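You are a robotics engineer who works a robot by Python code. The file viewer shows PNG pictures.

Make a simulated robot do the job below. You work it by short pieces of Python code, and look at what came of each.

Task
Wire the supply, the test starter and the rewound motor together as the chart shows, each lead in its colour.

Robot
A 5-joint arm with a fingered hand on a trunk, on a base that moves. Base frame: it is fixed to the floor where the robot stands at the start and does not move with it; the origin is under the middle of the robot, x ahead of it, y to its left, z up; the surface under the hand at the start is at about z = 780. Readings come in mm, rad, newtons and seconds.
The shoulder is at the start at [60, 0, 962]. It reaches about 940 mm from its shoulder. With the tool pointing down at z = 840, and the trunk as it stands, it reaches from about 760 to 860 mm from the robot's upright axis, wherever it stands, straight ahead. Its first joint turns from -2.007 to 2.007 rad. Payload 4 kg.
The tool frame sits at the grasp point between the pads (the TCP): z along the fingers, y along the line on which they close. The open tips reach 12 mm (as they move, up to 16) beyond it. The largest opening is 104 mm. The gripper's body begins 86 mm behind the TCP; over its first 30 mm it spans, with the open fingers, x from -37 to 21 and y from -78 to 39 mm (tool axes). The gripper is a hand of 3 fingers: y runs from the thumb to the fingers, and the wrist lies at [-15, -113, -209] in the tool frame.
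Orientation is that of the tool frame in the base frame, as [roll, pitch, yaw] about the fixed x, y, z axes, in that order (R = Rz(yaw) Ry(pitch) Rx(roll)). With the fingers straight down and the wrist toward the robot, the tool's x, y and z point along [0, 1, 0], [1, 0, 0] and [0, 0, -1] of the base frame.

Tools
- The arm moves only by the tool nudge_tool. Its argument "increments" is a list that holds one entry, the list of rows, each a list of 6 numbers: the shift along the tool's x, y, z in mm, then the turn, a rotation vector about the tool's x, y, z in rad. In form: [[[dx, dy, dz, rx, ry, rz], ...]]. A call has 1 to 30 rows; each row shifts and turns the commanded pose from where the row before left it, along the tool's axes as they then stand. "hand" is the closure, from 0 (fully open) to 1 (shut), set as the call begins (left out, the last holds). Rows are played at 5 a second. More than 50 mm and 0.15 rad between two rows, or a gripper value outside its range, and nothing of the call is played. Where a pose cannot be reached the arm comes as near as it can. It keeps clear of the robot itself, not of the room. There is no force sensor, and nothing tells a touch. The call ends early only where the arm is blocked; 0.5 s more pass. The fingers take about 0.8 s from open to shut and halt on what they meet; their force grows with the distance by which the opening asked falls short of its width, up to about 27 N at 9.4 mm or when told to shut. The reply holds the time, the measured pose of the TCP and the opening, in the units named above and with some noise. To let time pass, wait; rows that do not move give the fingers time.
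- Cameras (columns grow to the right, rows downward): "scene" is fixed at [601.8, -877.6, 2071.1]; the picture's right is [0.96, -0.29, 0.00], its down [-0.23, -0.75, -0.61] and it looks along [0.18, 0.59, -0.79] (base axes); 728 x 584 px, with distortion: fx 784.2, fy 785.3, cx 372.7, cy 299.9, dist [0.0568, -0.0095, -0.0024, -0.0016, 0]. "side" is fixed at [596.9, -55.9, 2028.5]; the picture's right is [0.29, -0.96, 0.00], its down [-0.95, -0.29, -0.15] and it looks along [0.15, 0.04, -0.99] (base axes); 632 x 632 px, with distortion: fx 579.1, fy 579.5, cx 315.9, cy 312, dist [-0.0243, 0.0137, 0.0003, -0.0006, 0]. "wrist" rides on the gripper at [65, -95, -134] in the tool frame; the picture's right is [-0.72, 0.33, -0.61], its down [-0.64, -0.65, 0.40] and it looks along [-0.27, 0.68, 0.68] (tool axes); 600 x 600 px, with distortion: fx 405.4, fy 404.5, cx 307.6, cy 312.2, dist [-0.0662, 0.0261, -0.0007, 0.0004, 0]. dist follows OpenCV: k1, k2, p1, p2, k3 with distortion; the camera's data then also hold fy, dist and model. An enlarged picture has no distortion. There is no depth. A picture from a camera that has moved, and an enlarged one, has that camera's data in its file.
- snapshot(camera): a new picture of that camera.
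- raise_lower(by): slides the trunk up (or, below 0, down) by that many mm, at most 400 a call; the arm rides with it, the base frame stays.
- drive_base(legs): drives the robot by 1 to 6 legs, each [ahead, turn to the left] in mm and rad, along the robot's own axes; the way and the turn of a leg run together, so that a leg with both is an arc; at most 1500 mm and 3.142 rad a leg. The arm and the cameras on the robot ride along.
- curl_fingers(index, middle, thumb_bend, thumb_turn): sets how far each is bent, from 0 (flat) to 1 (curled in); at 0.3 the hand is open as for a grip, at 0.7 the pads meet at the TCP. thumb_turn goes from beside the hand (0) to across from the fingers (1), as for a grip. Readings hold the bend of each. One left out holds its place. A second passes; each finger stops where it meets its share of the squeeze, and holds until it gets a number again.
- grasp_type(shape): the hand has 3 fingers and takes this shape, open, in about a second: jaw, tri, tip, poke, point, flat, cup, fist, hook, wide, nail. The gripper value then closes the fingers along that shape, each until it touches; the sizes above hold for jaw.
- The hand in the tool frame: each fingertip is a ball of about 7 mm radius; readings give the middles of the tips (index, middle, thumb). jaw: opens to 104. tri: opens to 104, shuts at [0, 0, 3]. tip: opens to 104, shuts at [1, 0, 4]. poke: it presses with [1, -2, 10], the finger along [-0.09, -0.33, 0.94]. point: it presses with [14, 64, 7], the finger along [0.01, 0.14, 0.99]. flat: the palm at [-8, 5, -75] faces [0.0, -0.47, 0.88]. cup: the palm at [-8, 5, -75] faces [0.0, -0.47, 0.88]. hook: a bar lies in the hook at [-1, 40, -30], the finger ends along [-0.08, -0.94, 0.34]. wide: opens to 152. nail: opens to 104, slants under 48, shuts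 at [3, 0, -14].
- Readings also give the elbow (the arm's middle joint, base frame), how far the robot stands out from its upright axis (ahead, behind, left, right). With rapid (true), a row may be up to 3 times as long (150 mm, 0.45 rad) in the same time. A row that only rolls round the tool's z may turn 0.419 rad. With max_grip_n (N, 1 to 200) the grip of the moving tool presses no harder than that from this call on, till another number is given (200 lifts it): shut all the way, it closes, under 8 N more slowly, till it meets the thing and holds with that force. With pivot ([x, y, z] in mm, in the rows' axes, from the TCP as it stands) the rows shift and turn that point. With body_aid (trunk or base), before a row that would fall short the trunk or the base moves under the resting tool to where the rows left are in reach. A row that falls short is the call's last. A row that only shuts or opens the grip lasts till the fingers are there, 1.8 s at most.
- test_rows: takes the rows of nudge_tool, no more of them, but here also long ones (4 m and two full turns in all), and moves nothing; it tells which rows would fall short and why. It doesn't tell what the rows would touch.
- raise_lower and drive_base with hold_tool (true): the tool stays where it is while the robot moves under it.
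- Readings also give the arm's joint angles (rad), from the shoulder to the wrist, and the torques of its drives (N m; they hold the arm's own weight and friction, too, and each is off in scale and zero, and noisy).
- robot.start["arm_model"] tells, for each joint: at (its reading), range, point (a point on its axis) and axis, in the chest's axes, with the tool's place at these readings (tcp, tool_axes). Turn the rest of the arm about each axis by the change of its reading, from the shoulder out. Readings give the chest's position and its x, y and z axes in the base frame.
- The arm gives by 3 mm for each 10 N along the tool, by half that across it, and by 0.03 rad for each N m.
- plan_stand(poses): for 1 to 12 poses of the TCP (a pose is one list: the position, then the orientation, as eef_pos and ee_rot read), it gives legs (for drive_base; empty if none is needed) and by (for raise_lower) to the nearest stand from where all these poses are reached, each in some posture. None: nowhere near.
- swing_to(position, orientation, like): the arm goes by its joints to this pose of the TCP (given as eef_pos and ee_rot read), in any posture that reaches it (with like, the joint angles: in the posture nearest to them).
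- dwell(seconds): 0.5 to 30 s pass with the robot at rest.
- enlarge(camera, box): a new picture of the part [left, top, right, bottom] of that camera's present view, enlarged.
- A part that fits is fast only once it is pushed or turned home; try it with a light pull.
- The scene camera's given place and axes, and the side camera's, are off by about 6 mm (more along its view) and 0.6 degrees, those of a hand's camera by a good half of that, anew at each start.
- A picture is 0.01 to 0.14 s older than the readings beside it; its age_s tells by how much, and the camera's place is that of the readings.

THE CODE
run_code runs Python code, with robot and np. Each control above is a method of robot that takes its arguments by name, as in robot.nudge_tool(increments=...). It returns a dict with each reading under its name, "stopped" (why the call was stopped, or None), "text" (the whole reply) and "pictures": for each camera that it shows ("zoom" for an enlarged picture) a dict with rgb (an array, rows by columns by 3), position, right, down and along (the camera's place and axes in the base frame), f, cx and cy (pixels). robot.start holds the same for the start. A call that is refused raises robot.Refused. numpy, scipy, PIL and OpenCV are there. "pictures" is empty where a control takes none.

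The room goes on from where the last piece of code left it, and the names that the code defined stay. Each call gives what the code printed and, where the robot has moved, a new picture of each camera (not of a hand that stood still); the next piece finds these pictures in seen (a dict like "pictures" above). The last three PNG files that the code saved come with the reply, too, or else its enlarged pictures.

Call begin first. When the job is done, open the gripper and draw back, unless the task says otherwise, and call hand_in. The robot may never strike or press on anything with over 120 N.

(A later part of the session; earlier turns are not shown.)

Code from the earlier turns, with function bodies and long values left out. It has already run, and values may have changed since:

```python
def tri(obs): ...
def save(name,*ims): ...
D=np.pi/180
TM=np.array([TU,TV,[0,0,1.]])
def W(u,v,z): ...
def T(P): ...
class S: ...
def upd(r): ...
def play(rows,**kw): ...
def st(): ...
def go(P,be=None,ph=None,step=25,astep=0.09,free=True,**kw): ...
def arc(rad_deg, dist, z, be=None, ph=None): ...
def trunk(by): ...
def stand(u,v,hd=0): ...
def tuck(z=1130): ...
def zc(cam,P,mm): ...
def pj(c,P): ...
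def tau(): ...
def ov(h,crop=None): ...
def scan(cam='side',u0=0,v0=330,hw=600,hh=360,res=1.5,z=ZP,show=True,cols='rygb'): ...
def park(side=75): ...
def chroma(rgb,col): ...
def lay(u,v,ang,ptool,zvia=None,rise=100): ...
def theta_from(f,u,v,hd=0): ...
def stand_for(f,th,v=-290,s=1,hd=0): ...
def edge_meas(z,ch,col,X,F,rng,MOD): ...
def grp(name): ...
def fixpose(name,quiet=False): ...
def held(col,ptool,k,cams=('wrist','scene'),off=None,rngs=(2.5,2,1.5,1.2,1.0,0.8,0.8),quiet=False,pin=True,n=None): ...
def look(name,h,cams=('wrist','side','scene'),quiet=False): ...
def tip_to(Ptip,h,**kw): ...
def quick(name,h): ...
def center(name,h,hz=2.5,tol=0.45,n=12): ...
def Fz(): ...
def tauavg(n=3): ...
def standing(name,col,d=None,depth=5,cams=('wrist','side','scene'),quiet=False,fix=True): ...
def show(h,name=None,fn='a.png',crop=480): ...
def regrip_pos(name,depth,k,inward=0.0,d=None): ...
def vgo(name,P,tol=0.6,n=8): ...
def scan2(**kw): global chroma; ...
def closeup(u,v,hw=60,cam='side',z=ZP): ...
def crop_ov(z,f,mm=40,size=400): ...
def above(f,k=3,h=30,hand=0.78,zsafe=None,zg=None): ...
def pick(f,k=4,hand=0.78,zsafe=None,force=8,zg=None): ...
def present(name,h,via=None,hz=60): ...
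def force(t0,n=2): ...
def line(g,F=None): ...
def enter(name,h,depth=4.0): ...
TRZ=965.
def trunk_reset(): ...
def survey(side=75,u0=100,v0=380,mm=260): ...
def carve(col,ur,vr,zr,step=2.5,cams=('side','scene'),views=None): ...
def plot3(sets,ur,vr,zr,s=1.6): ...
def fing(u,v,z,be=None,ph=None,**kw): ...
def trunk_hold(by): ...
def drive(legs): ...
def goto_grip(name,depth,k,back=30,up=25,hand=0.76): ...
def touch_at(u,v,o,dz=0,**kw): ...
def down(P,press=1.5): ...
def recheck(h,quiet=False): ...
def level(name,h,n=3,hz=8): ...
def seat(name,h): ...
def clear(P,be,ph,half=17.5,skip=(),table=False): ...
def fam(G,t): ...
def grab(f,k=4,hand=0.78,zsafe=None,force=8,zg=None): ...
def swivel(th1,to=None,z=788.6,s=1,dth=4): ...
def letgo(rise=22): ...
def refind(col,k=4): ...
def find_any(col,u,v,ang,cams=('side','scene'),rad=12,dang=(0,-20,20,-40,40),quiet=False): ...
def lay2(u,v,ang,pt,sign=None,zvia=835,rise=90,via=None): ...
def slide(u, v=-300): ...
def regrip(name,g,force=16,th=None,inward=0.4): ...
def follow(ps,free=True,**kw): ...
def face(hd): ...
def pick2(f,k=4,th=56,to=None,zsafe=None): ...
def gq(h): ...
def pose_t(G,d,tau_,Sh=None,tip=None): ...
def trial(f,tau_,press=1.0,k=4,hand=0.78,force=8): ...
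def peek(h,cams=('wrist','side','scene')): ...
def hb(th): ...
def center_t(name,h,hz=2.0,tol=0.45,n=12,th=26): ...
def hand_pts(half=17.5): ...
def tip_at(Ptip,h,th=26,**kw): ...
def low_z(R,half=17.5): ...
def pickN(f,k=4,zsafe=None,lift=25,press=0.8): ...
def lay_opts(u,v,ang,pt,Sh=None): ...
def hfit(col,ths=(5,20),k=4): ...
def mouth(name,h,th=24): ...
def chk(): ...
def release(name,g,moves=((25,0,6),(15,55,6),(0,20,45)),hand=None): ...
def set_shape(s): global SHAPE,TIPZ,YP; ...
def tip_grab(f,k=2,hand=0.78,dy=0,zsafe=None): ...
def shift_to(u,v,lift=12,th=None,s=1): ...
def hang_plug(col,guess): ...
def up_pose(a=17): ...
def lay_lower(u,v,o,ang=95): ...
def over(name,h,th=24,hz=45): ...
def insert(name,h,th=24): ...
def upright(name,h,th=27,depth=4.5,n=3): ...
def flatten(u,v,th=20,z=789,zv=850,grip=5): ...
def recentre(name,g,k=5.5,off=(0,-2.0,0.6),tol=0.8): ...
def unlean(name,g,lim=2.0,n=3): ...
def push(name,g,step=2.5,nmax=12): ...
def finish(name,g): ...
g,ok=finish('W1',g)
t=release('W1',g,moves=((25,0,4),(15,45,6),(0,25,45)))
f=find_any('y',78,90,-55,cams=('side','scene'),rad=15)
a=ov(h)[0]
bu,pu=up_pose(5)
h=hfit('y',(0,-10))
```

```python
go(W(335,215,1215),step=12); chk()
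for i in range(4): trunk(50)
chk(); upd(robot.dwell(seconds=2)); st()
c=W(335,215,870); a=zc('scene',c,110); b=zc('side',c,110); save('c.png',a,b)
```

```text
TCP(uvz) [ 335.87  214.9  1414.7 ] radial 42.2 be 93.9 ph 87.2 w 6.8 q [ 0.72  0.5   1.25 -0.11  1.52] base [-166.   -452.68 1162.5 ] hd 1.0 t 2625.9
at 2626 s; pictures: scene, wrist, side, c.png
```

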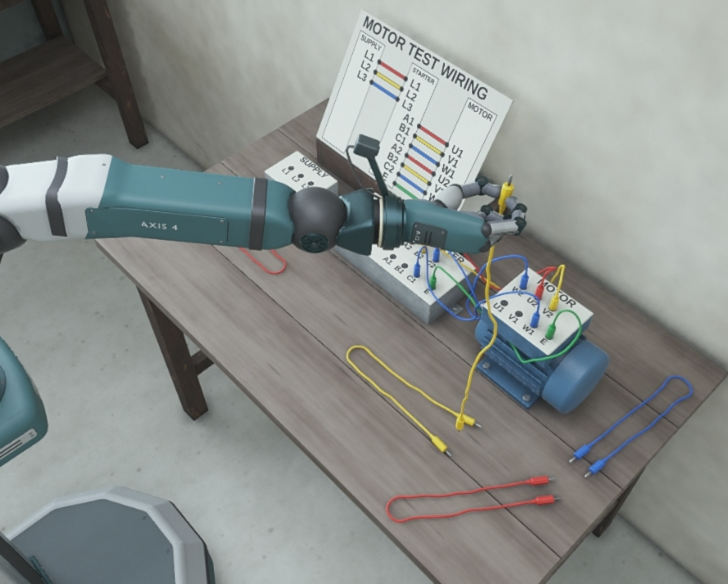

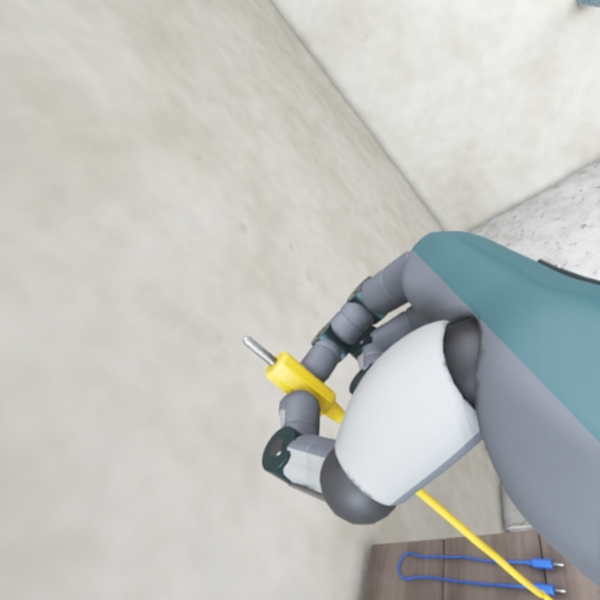

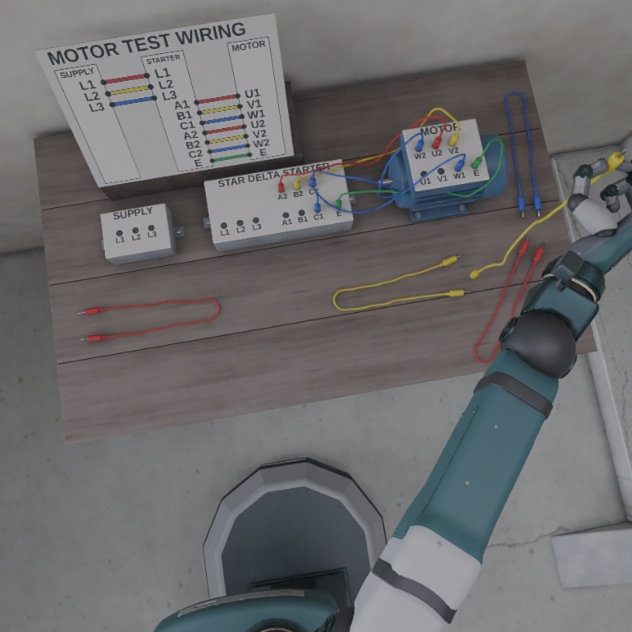

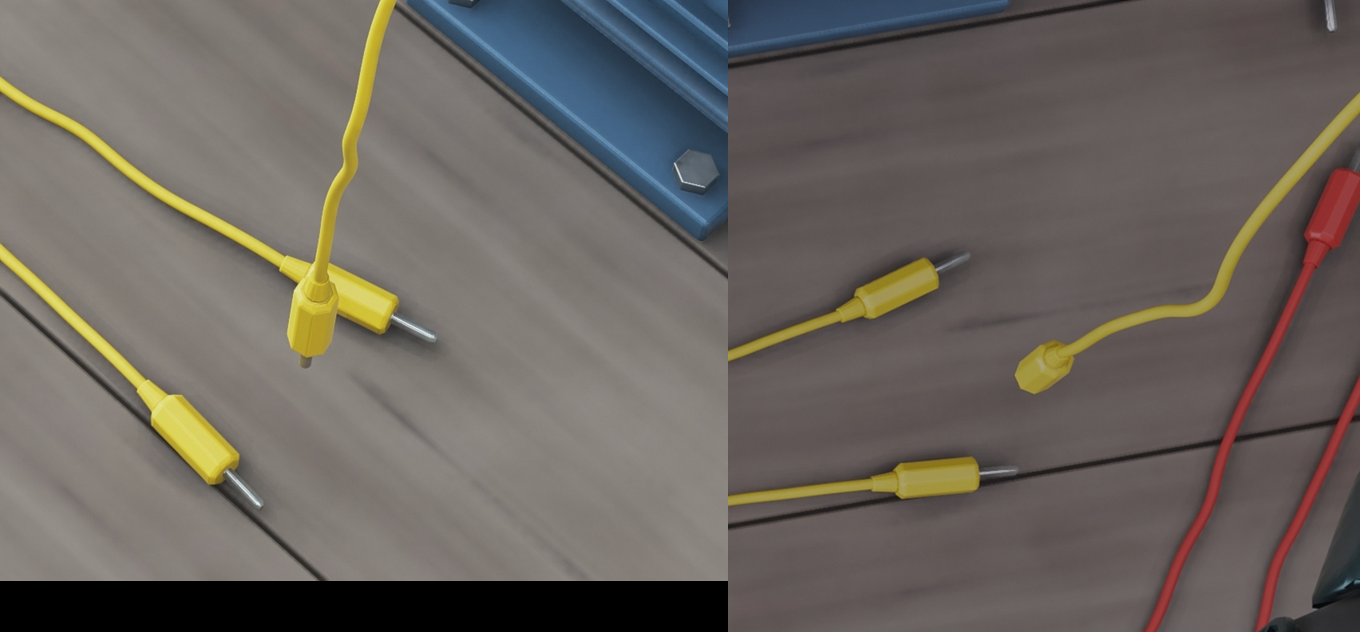

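```python
Pl,err=tri([(a,(312,320)),(b,(315,366))]); o=T(S.Pc)-T(Pl); print(T(Pl),err,o)
go(W(150,135,1410),step=14); go(W(-100,110,1410),step=14); go(W(-310,115,1410),step=14); chk(); upd(robot.dwell(seconds=2.5))
c=S.Pc-(o@TM); a=zc('scene',c,110); b=zc('side',c,110); save('b.png',a,b); st()
```

```text
[331.04 197.61 867.56] [0.36704677378827144, 0.36704677378801387] [  4.1   17.25 547.08]
Traceback (most recent call last):
  File "code205", line 2, in <module>
    go(W(150,135,1410),step=14); go(W(-100,110,1410),step=14); go(W(-310,115,1410),step=14); chk(); upd(robot.dwell(seconds=2.5))
                                 ~~^^^^^^^^^^^^^^^^^^^^^^^^^^
  File "code9", line 31, in go
    return follow(path(P,be,ph,step,astep),free,**kw)
                  ~~~~^^^^^^^^^^^^^^^^^^^^
  File "code9", line 15, in path
    if not okq(q,0.0): raise Exception('unreachable %s %s'%(T(Pi),q))
                       ^^^^^^^^^^^^^^^^^^^^^^^^^^^^^^^^^^^^^^^^^^^^^^
Exception: unreachable [ -72.22  112.76 1409.99] [ 0.23 -0.32  0.    2.22  0.   -0.26  1.52]
at 2630 s; pictures: scene, wrist, side
```

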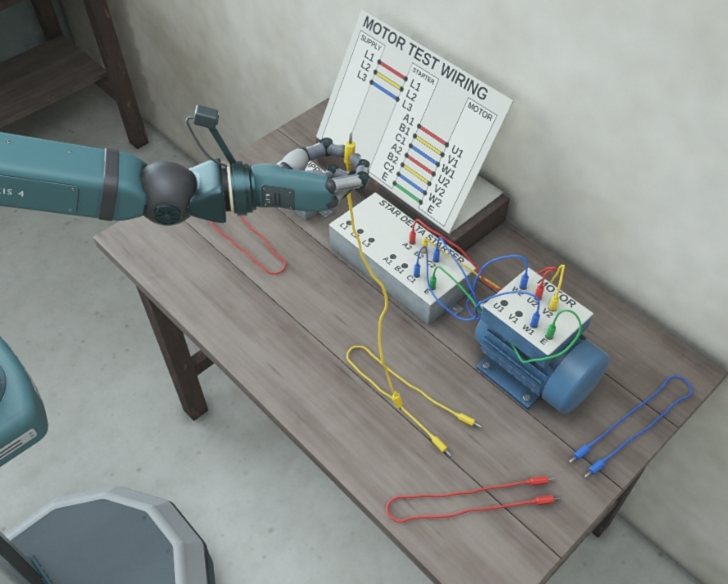

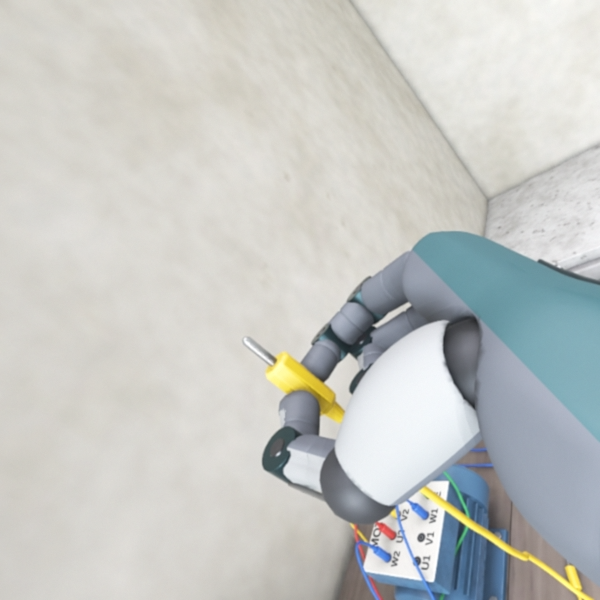

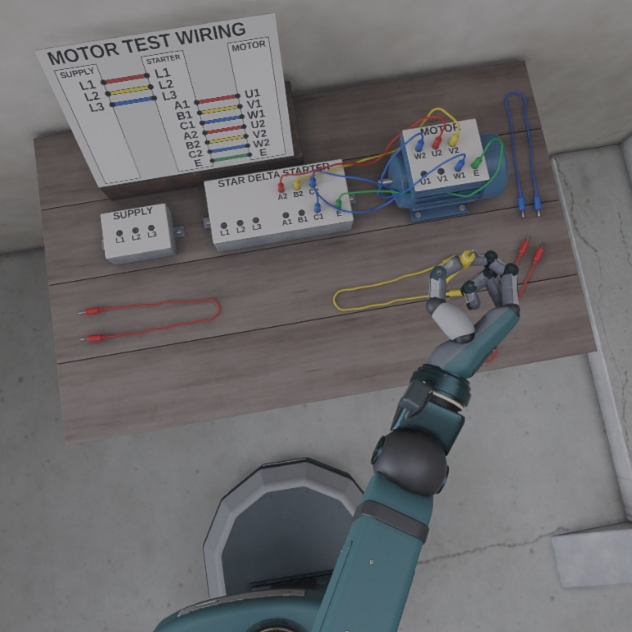

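```python
for rad in (25,18,11,4,-3,-10,-15): arc(rad,565,1400)
chk(); upd(robot.dwell(seconds=2.5)); st()
c=S.Pc-(o@TM); a=zc('scene',c,90); b=zc('side',c,90); save('b.png',a,b)
```

```text
TCP(uvz) [-312.51  151.58 1399.4 ] radial -11.5 be 93.8 ph 87.0 w 6.4 q [-0.22 -0.15  2.12 -0.33  1.52] base [-166.22 -452.68 1162.5 ] hd 1.0 t 2644.2
at 2645 s; pictures: scene, wrist, side, b.png
```

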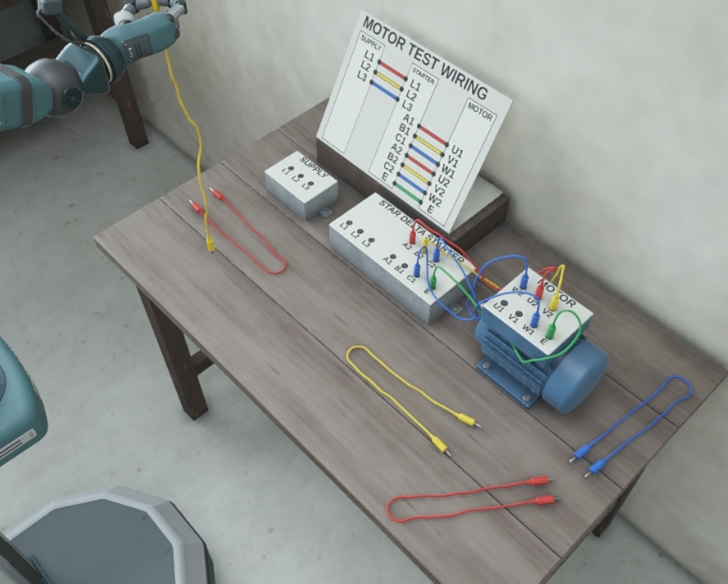

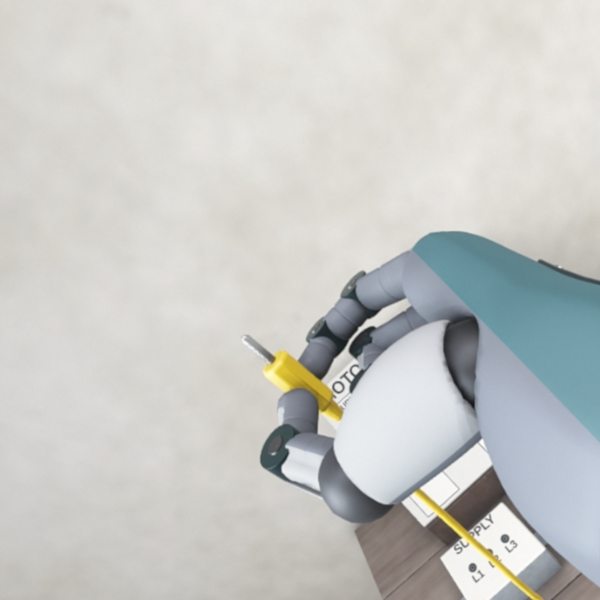

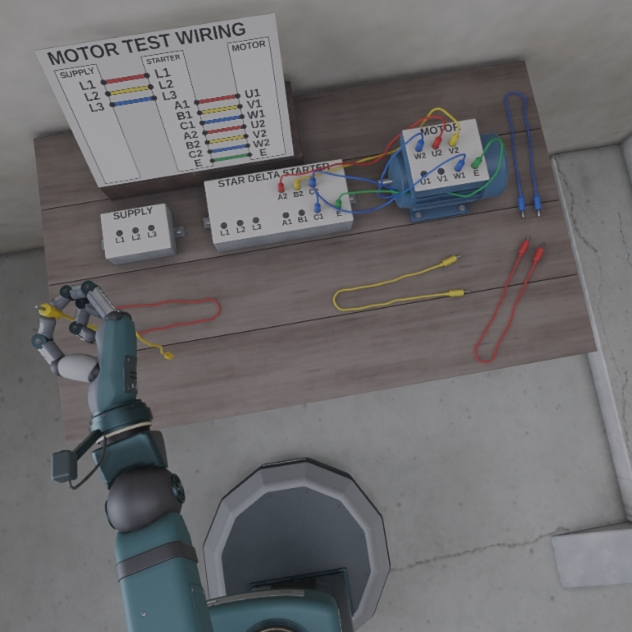

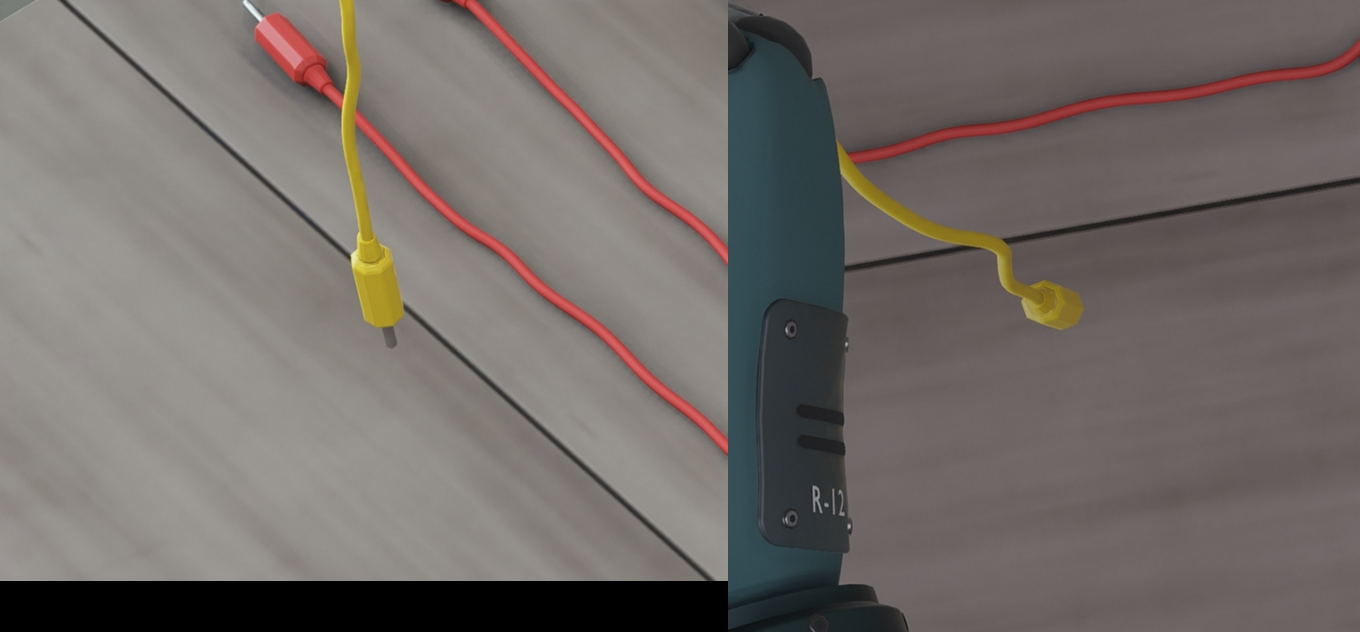

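```python
Pl,err=tri([(a,(377,288)),(b,(326,305))]); o=T(S.Pc)-T(Pl); print(T(Pl),err,o)
lay_lower(-310,125,o,ang=85); chk()
go(W(-140,170,1180),step=14); st()
save('c.png',closeup(-260,150,150,cam='scene'))
```

```text
[-311.69  138.11  855.75] [0.18526145129899677, 0.18526145129890242] [  0.07  14.95 544.43]
TCP(uvz) [-140.34  168.75 1179.7 ] radial 6.2 be 93.8 ph 87.1 w 6.4 q [ 0.09  0.28  2.38 -1.02  1.52] base [-166.04 -452.77 1162.5 ] hd 1.0 t 2654.5
at 2655 s; pictures: scene, wrist, side, c.png
```

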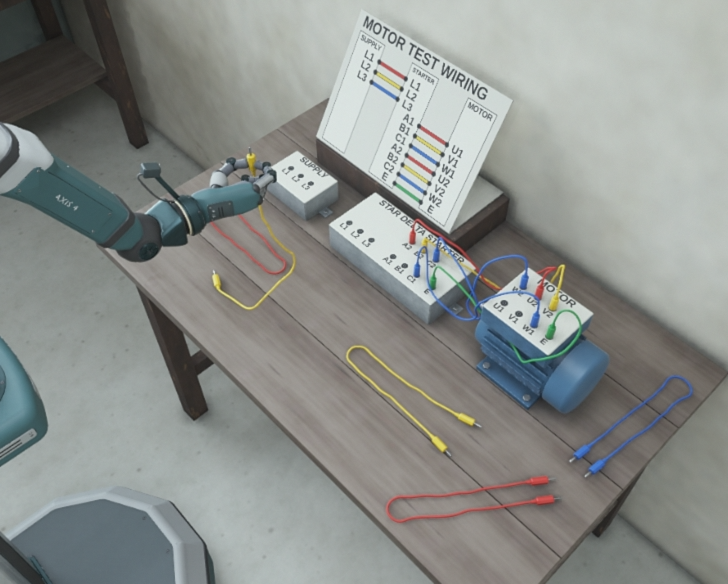

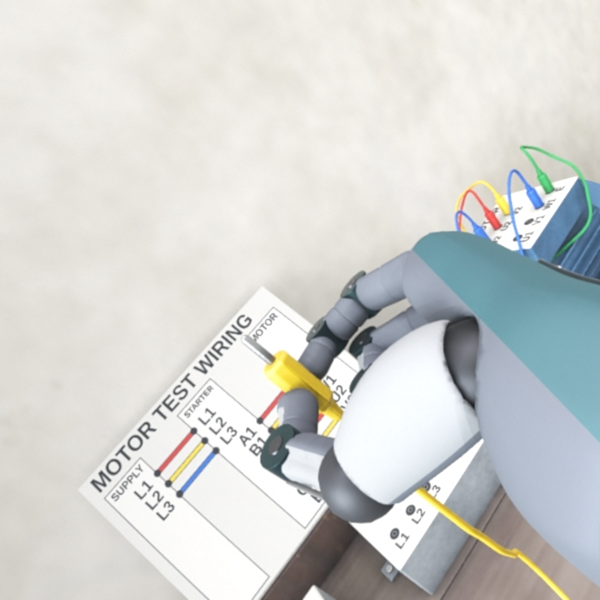

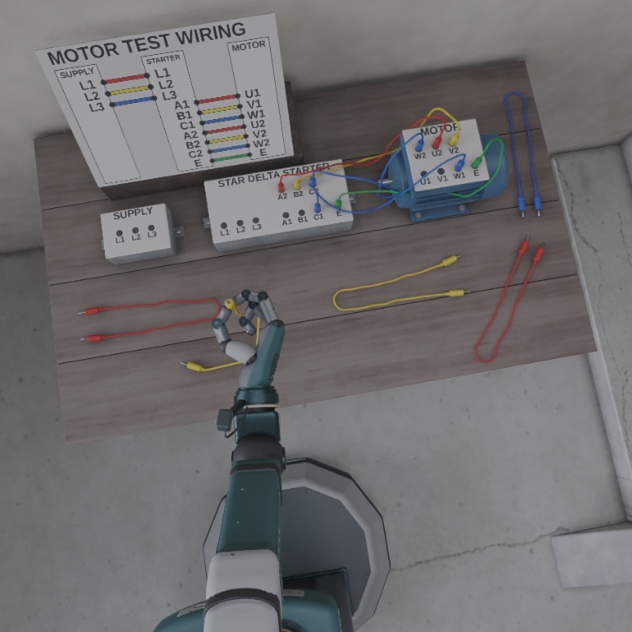

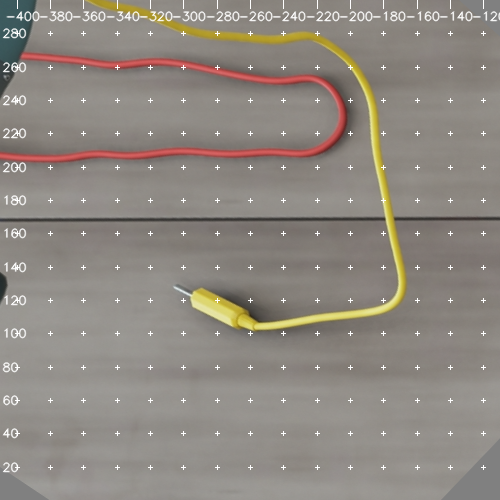

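```python
go(W(-60,190,1180),step=14); trunk(-65); go(W(-10,190,1115),step=14); trunk(-65)
go(W(30,185,1050),135*D,10*D,step=14,astep=0.1); chk(); trunk(TRZ-S.C[2]); 
drive([[60,0]]); be,ph=hb(24); go(W(50,250,985),be,ph,step=14,astep=0.1); chk()
drive([[62,0]]); go(W(50,305,960),step=12); chk()
h=hfit('y',(0,-10)); st(); save('b.png',*ov(h))
```

```text
held theta -2.1 y 0.14 k 4.4 out 1.8 w 5.8 54
TCP(uvz) [ 48.98 306.36 961.3 ] radial 17.4 be 108.7 ph -75.2 w 5.8 q [ 0.28  0.26  2.1  -0.46 -1.31] base [-164.01 -331.    965.4 ] hd 1.0 t 2677.6
at 2678 s; pictures: scene, wrist, side, b.png
```

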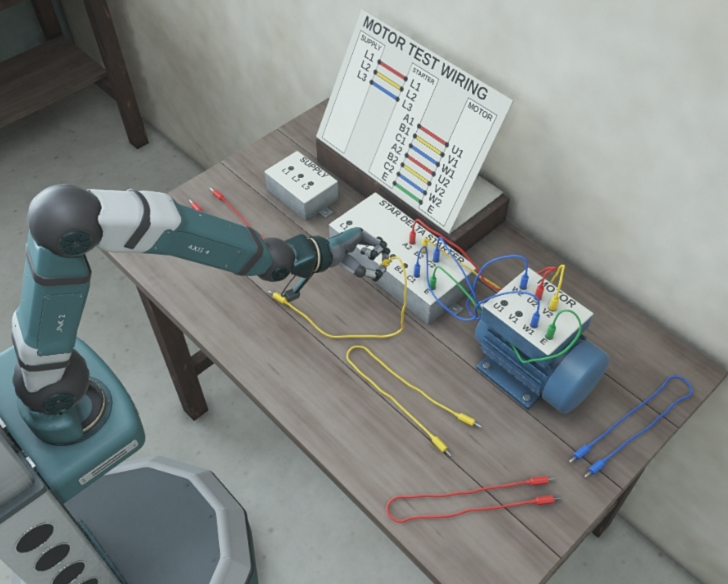

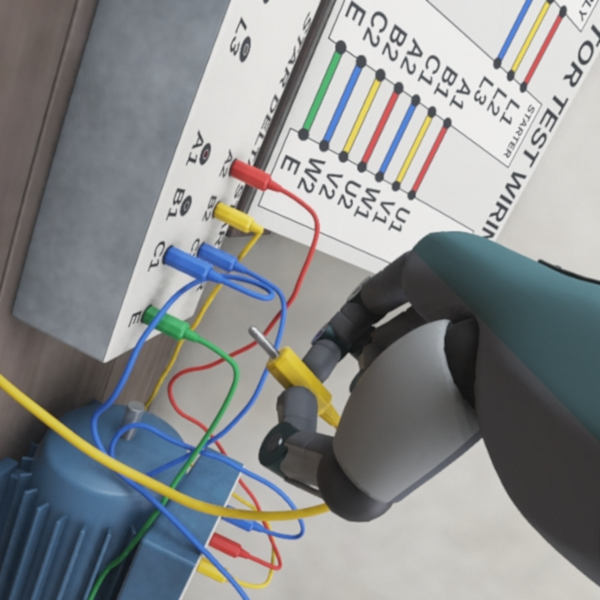

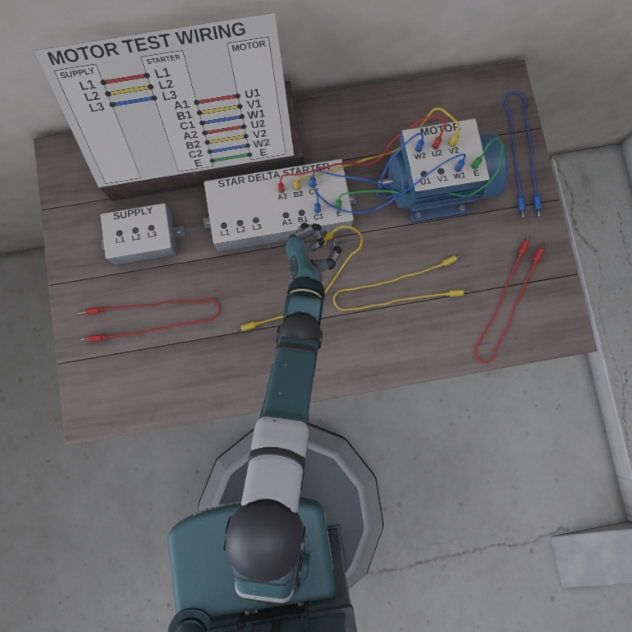

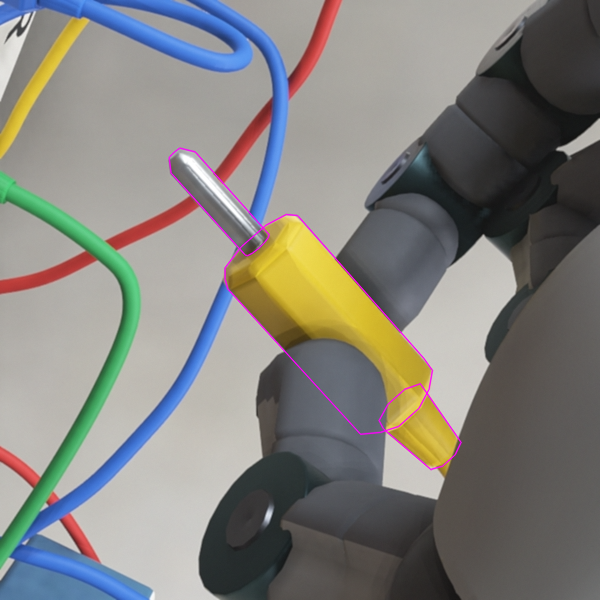

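```python
go(W(25,355,945),step=12)
h=over('B1',h,th=22,hz=38)
```

```text
held theta -1.0 y 0.05 k 3.9 out 1.4 w 6.4 55
fixpose ['L3', 'A1', 'B1'] d [ 0.04 -0.11  0.42] [0.06 0.03 0.  ] rms 0.04
held: theta -1.2 pt [ 1.   -0.07 -0.02] k 3.3 off [-0.09 -1.8   1.76] tt [ 36.41  -4.22 -13.58] [54, 32, 33] 111 dil [-0.12 -0.13  0.02]
B1 tip-socket [ 2.17 -2.29 14.34] tilt [-15.27 -16.9 ] w 6.5 P-Pc [-0.44  0.23  1.43]
heading 52 [('C1', 2.5, 1), ('A2', 10.2, 4), ('B2', 12.5, 2)]
at 2686 s; pictures: scene, wrist, side, a.png
```

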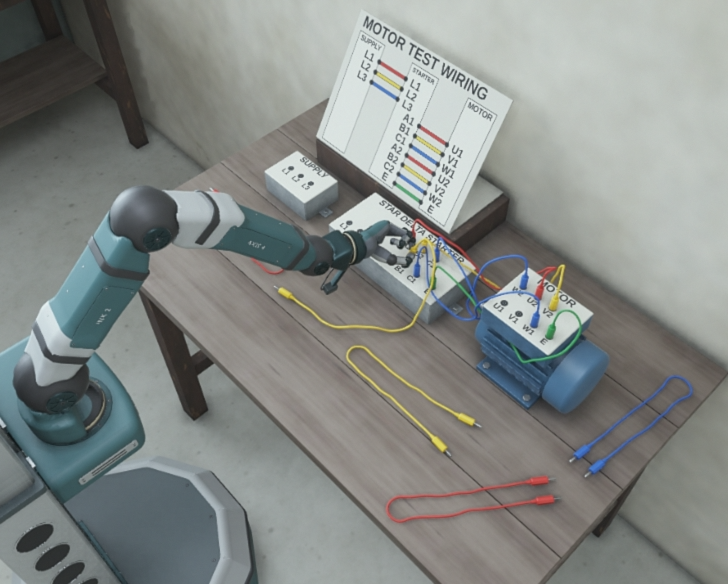

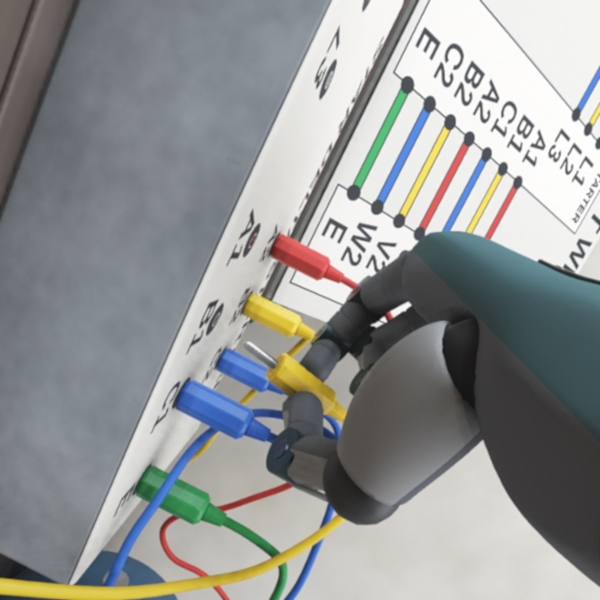

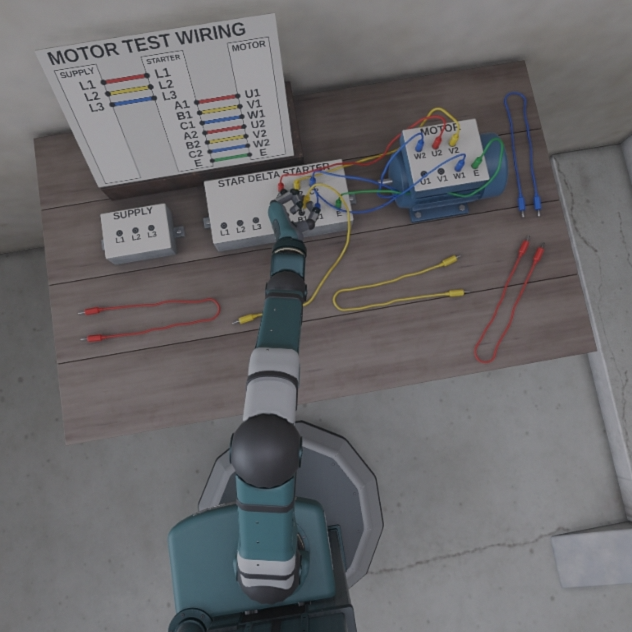

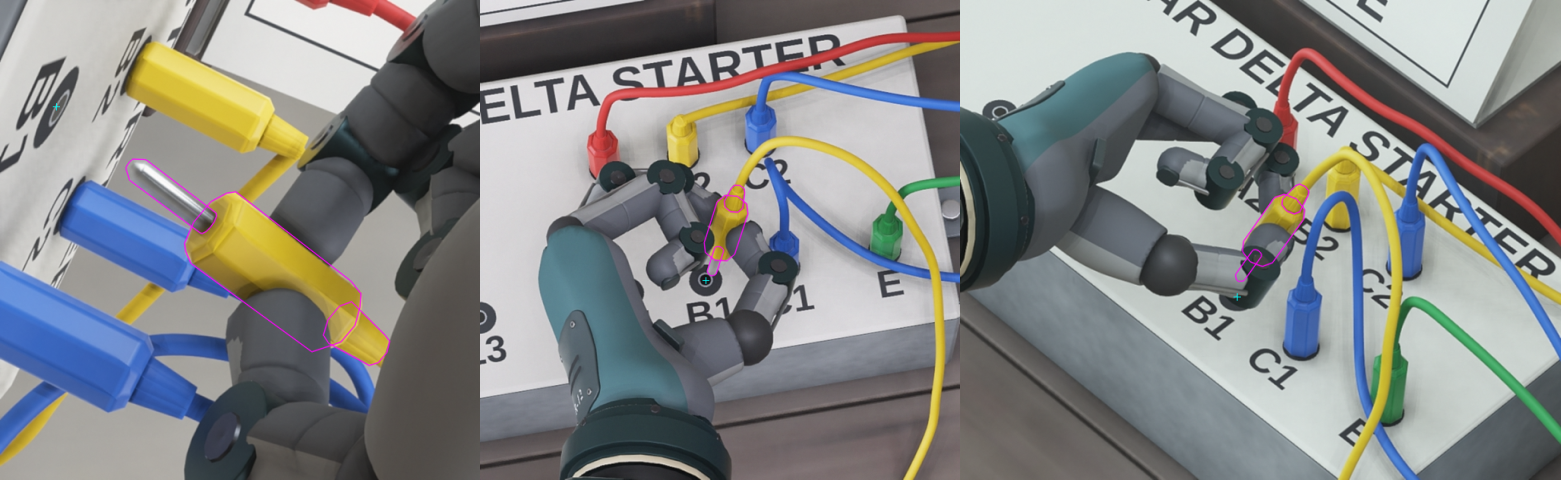

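```python
g,ok=insert('B1',h,th=21)
```

```text
B1 tip-socket [-0.67  1.74  5.92] tilt [-15.31 -14.83] w 6.5 P-Pc [-0.13  0.66  1.28]
  e [-0.91  0.54  4.56]
  e [0.37 0.59 2.08]
  e [0.22 0.58 1.23]
  e [0.83 0.04 2.03]
  e [ 0.34 -0.1   1.19]
B1 tip-socket [-0.33 -0.62 -1.64] tilt [-15.95 -14.94] w 6.5 P-Pc [-0.05  0.81  0.66]
F [-0.21  0.41 -0.02]
  depth 2.7 tilt [-10.9 -10.1] k 4.1 off [-0.3 -1.9  1.6] [55, 27, 29] 98 w 6.4 F [1.4 2.  2.3] give 1.3
  depth 2.7 tilt [-6.8 -6.6] k 3.5 off [-0.4 -1.8  1.4] [55, 28, 32] 108 w 6.4 F [1.3 1.7 3.2] give 1.2
  depth 4.0 tilt [-0.3 -1.1] k 4.1 off [-0.5 -1.5  1. ] [59, 25, 33] 114 w 5.8 F [1.6 2.9 1.3] give 1.5
  depth 4.0 tilt [-0.  -0.7] k 4.1 off [-0.4 -1.5  0.9] [59, 24, 35] 115 w 5.8 F None give 1.4
  depth 5.2 tilt [0.2 0.1] k 3.3 off [-0.5 -1.7  1. ] [58, 24, 36] 114 w 5.9 F [ 0.4 -0.7  1.5] give 2.0
  depth 7.7 tilt [ 0.1 -0.2] k 3.2 off [-0.6 -1.8  1.1] [59, 27, 35] 114 w 5.9 F [-0.1 -0.2  1.7] give 1.8
  depth 9.5 tilt [ 0.6 -0.3] k 3.0 off [-0.6 -1.7  1.1] [57, 27, 35] 110 w 6.0 F [0.  0.1 2.6] give 2.3
  depth 10.1 tilt [ 0.4 -1.2] k 2.7 off [-0.7 -1.7  1.2] [57, 27, 34] 112 w 6.0 F [-0.5 -0.   4.4] give 4.0
  depth 11.0 tilt [ 0.9 -0.7] k 2.3 off [-0.7 -1.6  1.2] [56, 26, 34] 108 w 6.0 F [-0.4 -0.2  7.2] give 5.1
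no sockets seen
  depth 12.5 tilt [ 0.8 -0.8] k 2.0 off [-0.9 -1.4  1.6] [55, 26, 33] 106 w 6.2 F [-0.6 -1.   6.9] give 5.8
  depth 15.8 tilt [ 0.3 -0.8] k 1.9 off [-0.7 -1.5  1.3] [55, 25, 32] 106 w 6.1 F [-1.3  0.1  7.1] give 4.9
  depth 15.8 tilt [ 0.8 -0.6] k 1.6 off [-0.7 -1.7  1.3] [55, 25, 32] 104 w 6.6 F [ 1.9 -0.3 11. ] give 7.2
seated
at 2734 s; pictures: scene, wrist, side, a.png
```

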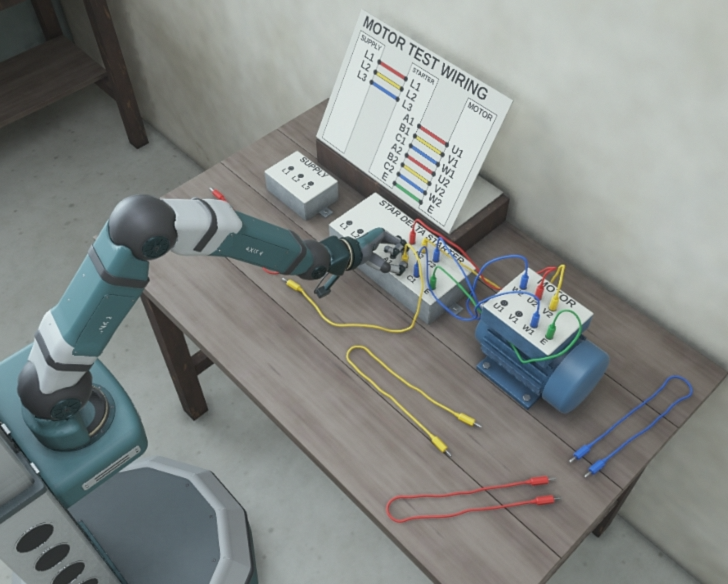

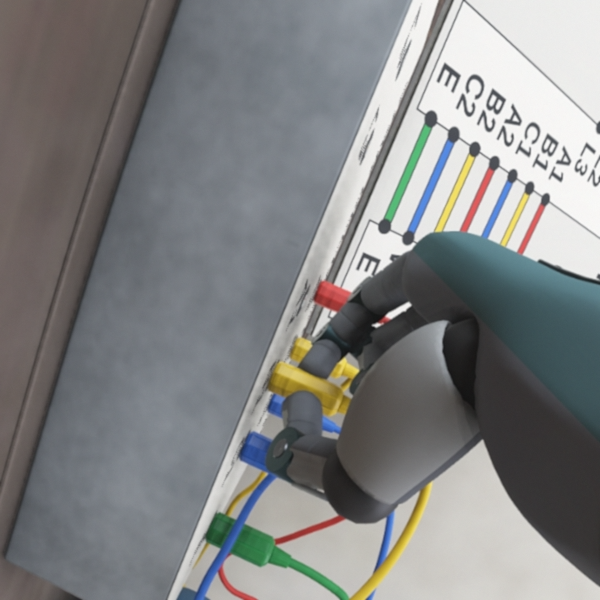

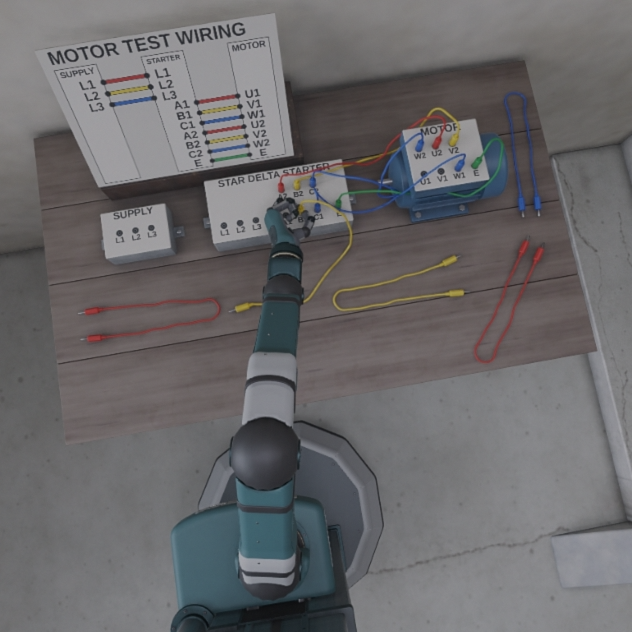

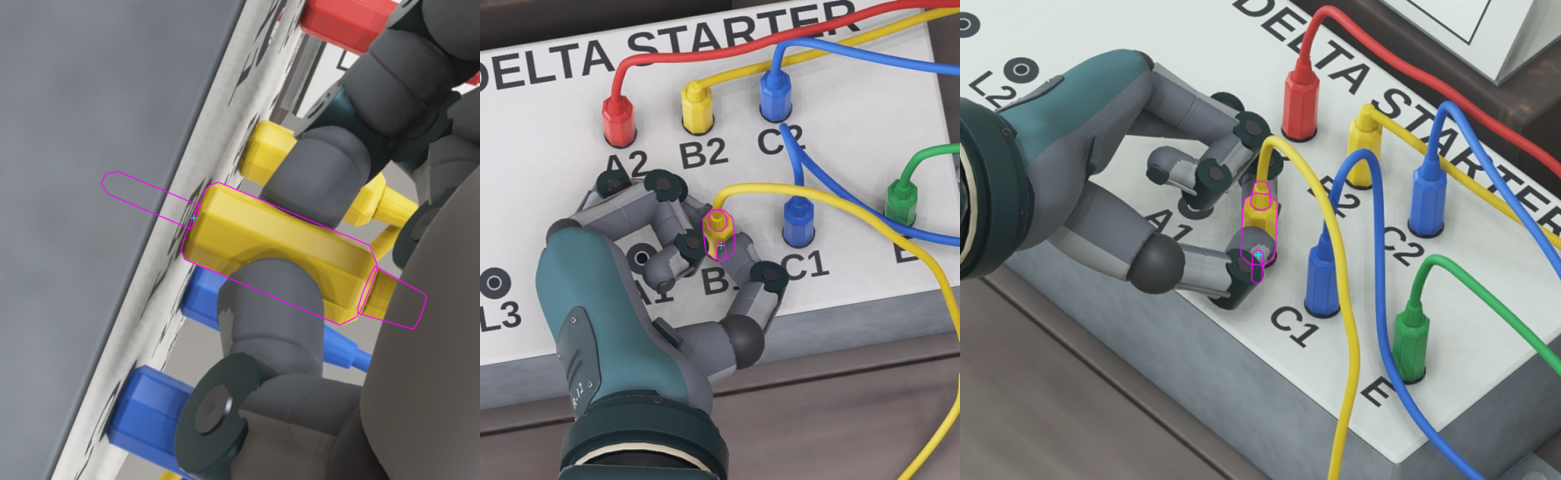

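```python
t=release('B1',g,moves=((25,0,6),(15,25,25),(0,20,40))); trunk_reset(); show(t,'B1',fn='c.png')
go(S.Pc+[0,0,70],step=25); tuck(); stand(126,-328,0); arc(25,480,1130,135*D,0)
f=find_any('y',-160,222,-95,cams=('side','scene'),rad=20)
print(theta_from(f,126,-328,0))
save('b.png',closeup(-100,240,150),*ov(f,480))
Gb=carve('b',(20,340),(300,470),(845,1060),step=2.5); Gy=carve('y',(-20,150),(250,430),(785,960),step=2.5)
save('d.png',plot3({'b':Gb,'y':Gy},(-50,400),(280,500),(780,1070),s=2))
```

```text
pull test: depth 15.8 give 0.5
B1 final depth 15.9 [-0.44 -0.19] [83, 49, 64]
TCP(uvz) [ 137.95  241.57 1134.8 ] radial 2.3 be 135.0 ph -0.1 w 25.2 q [ 0.03 -0.1   1.71  0.74 -0.  ] base [ 132.74 -320.74  963.2 ] hd 0.4 t 2759.5
y C [-158.86  240.2   786.5 ] ang -98.8 [84, 33] 108 med 0.10
(np.float64(13.953022659252005), np.float64(1.0), array([-0.47,  0.55,  0.  ,  1.94,  0.  , -0.03,  0.39]))
at 2765 s; pictures: scene, wrist, side, c.png, b.png, d.png
```

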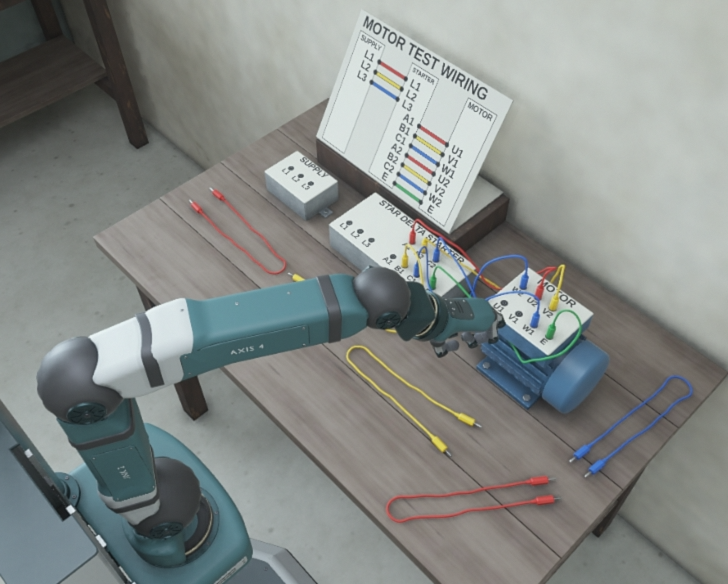

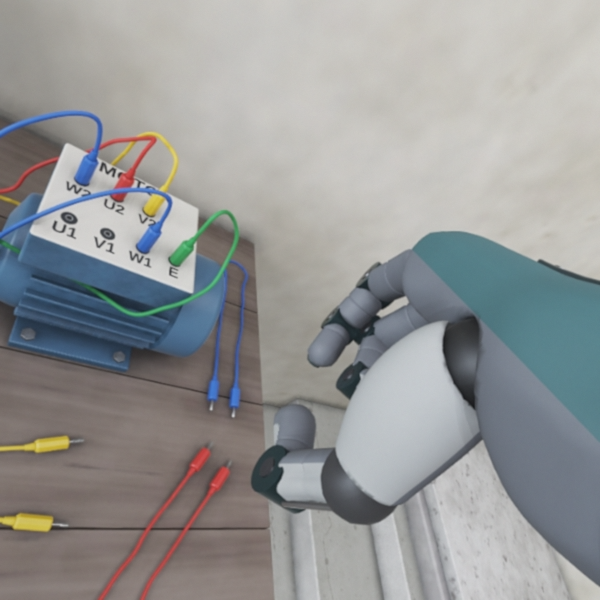

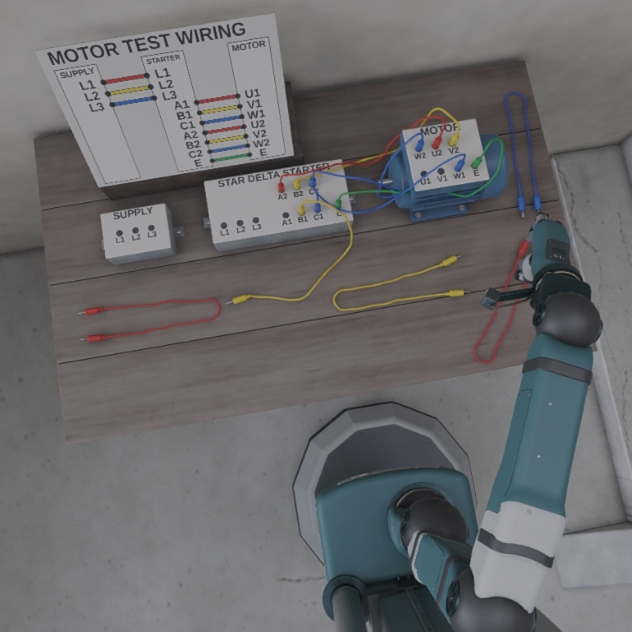

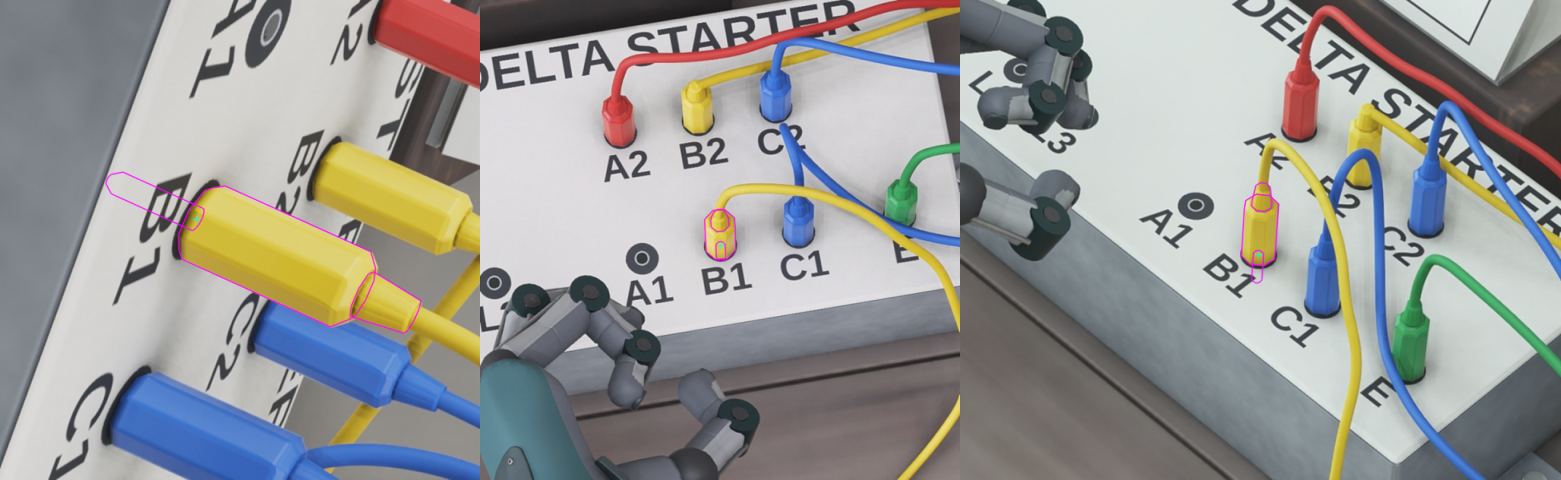

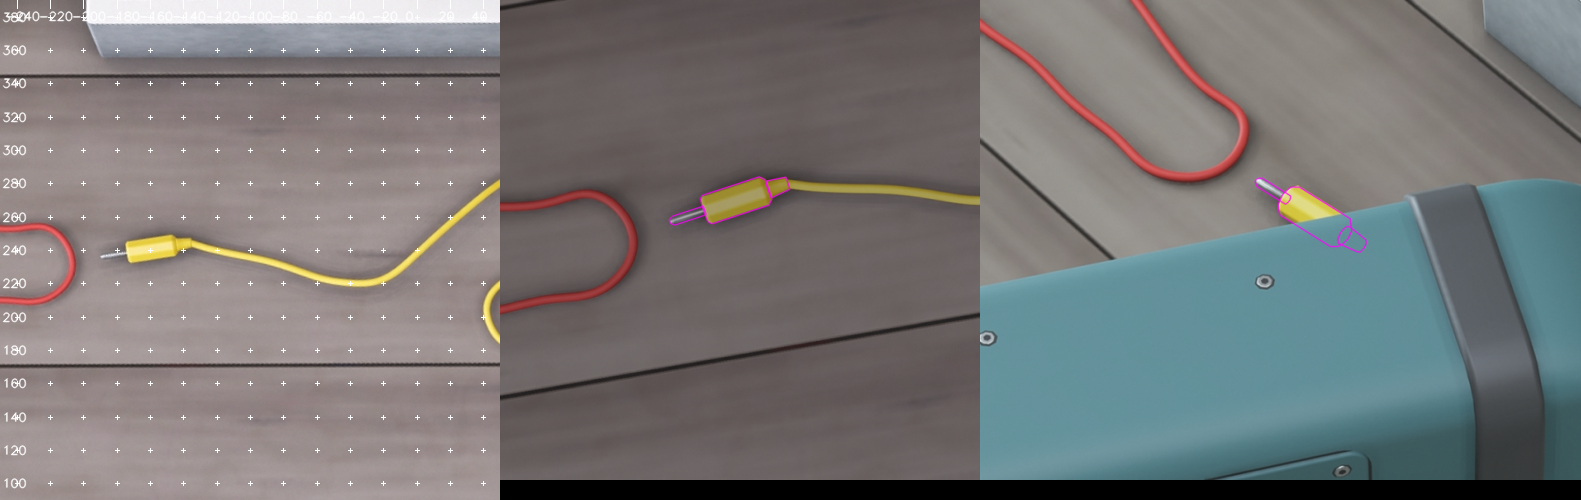

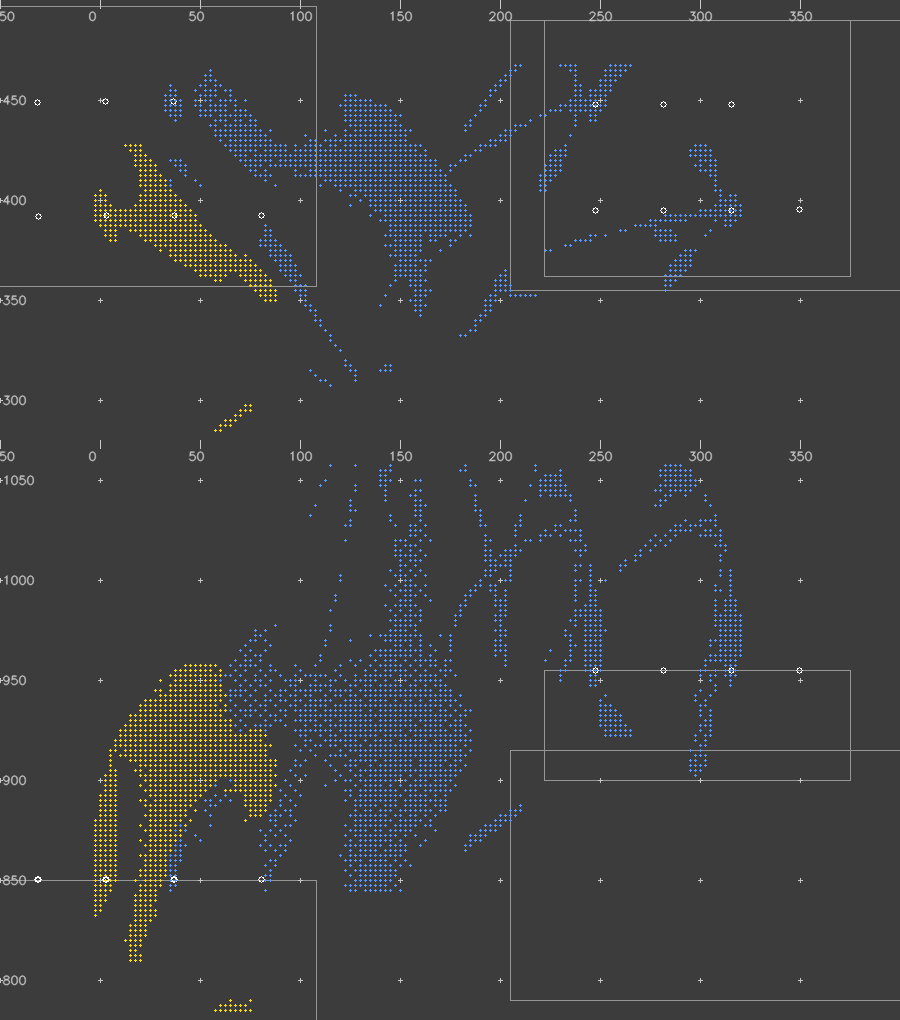

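```python
arc(-30,560,1000,145*D,0)
h=pickN(f,4,lift=25); a=ov(h)[0]
play([[0]*6]*2,hand=1.0,max_grip_n=12)
go(W(-90,220,890),step=14); chk()
be,ph=hb(22)
go(W(60,220,990),(S.be+be)/2,(S.ph+ph)/2,step=16,astep=0.1); chk()
go(W(210,250,1020),be,ph,step=16,astep=0.1); chk()
go(W(295,290,1015),step=14); chk()
h=hfit('y',(0,14)); st()
save('b.png',a,*ov(h))
```

```text
pick theta 14.4 s 1.0 be 140.7 ph 23.1 q [-0.48  0.54  0.    1.96  0.   -0.04  0.4 ]
big err [2.11 1.2  6.81]
down err [ 1.44  1.42 10.81] Fz 13.6
w 0.0 [4.3, 5.0, -15.5] [3.3, -6.0, -15.2]
Traceback (most recent call last):
  File "code212", line 2, in <module>
    h=pickN(f,4,lift=25); a=ov(h)[0]
  File "code140", line 13, in pickN
    print('w',S.w,S.r['fingertips'][0],S.r['fingertips'][2]); chk()
                                                              ~~~^^
  File "code149", line 3, in chk
    if S.w<0.6 and dist<18: raise Exception('plug lost, width %.1f tips %.1f'%(S.w,dist))
                            ^^^^^^^^^^^^^^^^^^^^^^^^^^^^^^^^^^^^^^^^^^^^^^^^^^^^^^^^^^^^^
Exception: plug lost, width 0.0 tips 11.0
at 2787 s; pictures: scene, wrist, side, 4134_zoom.png, 4138_zoom.png
```

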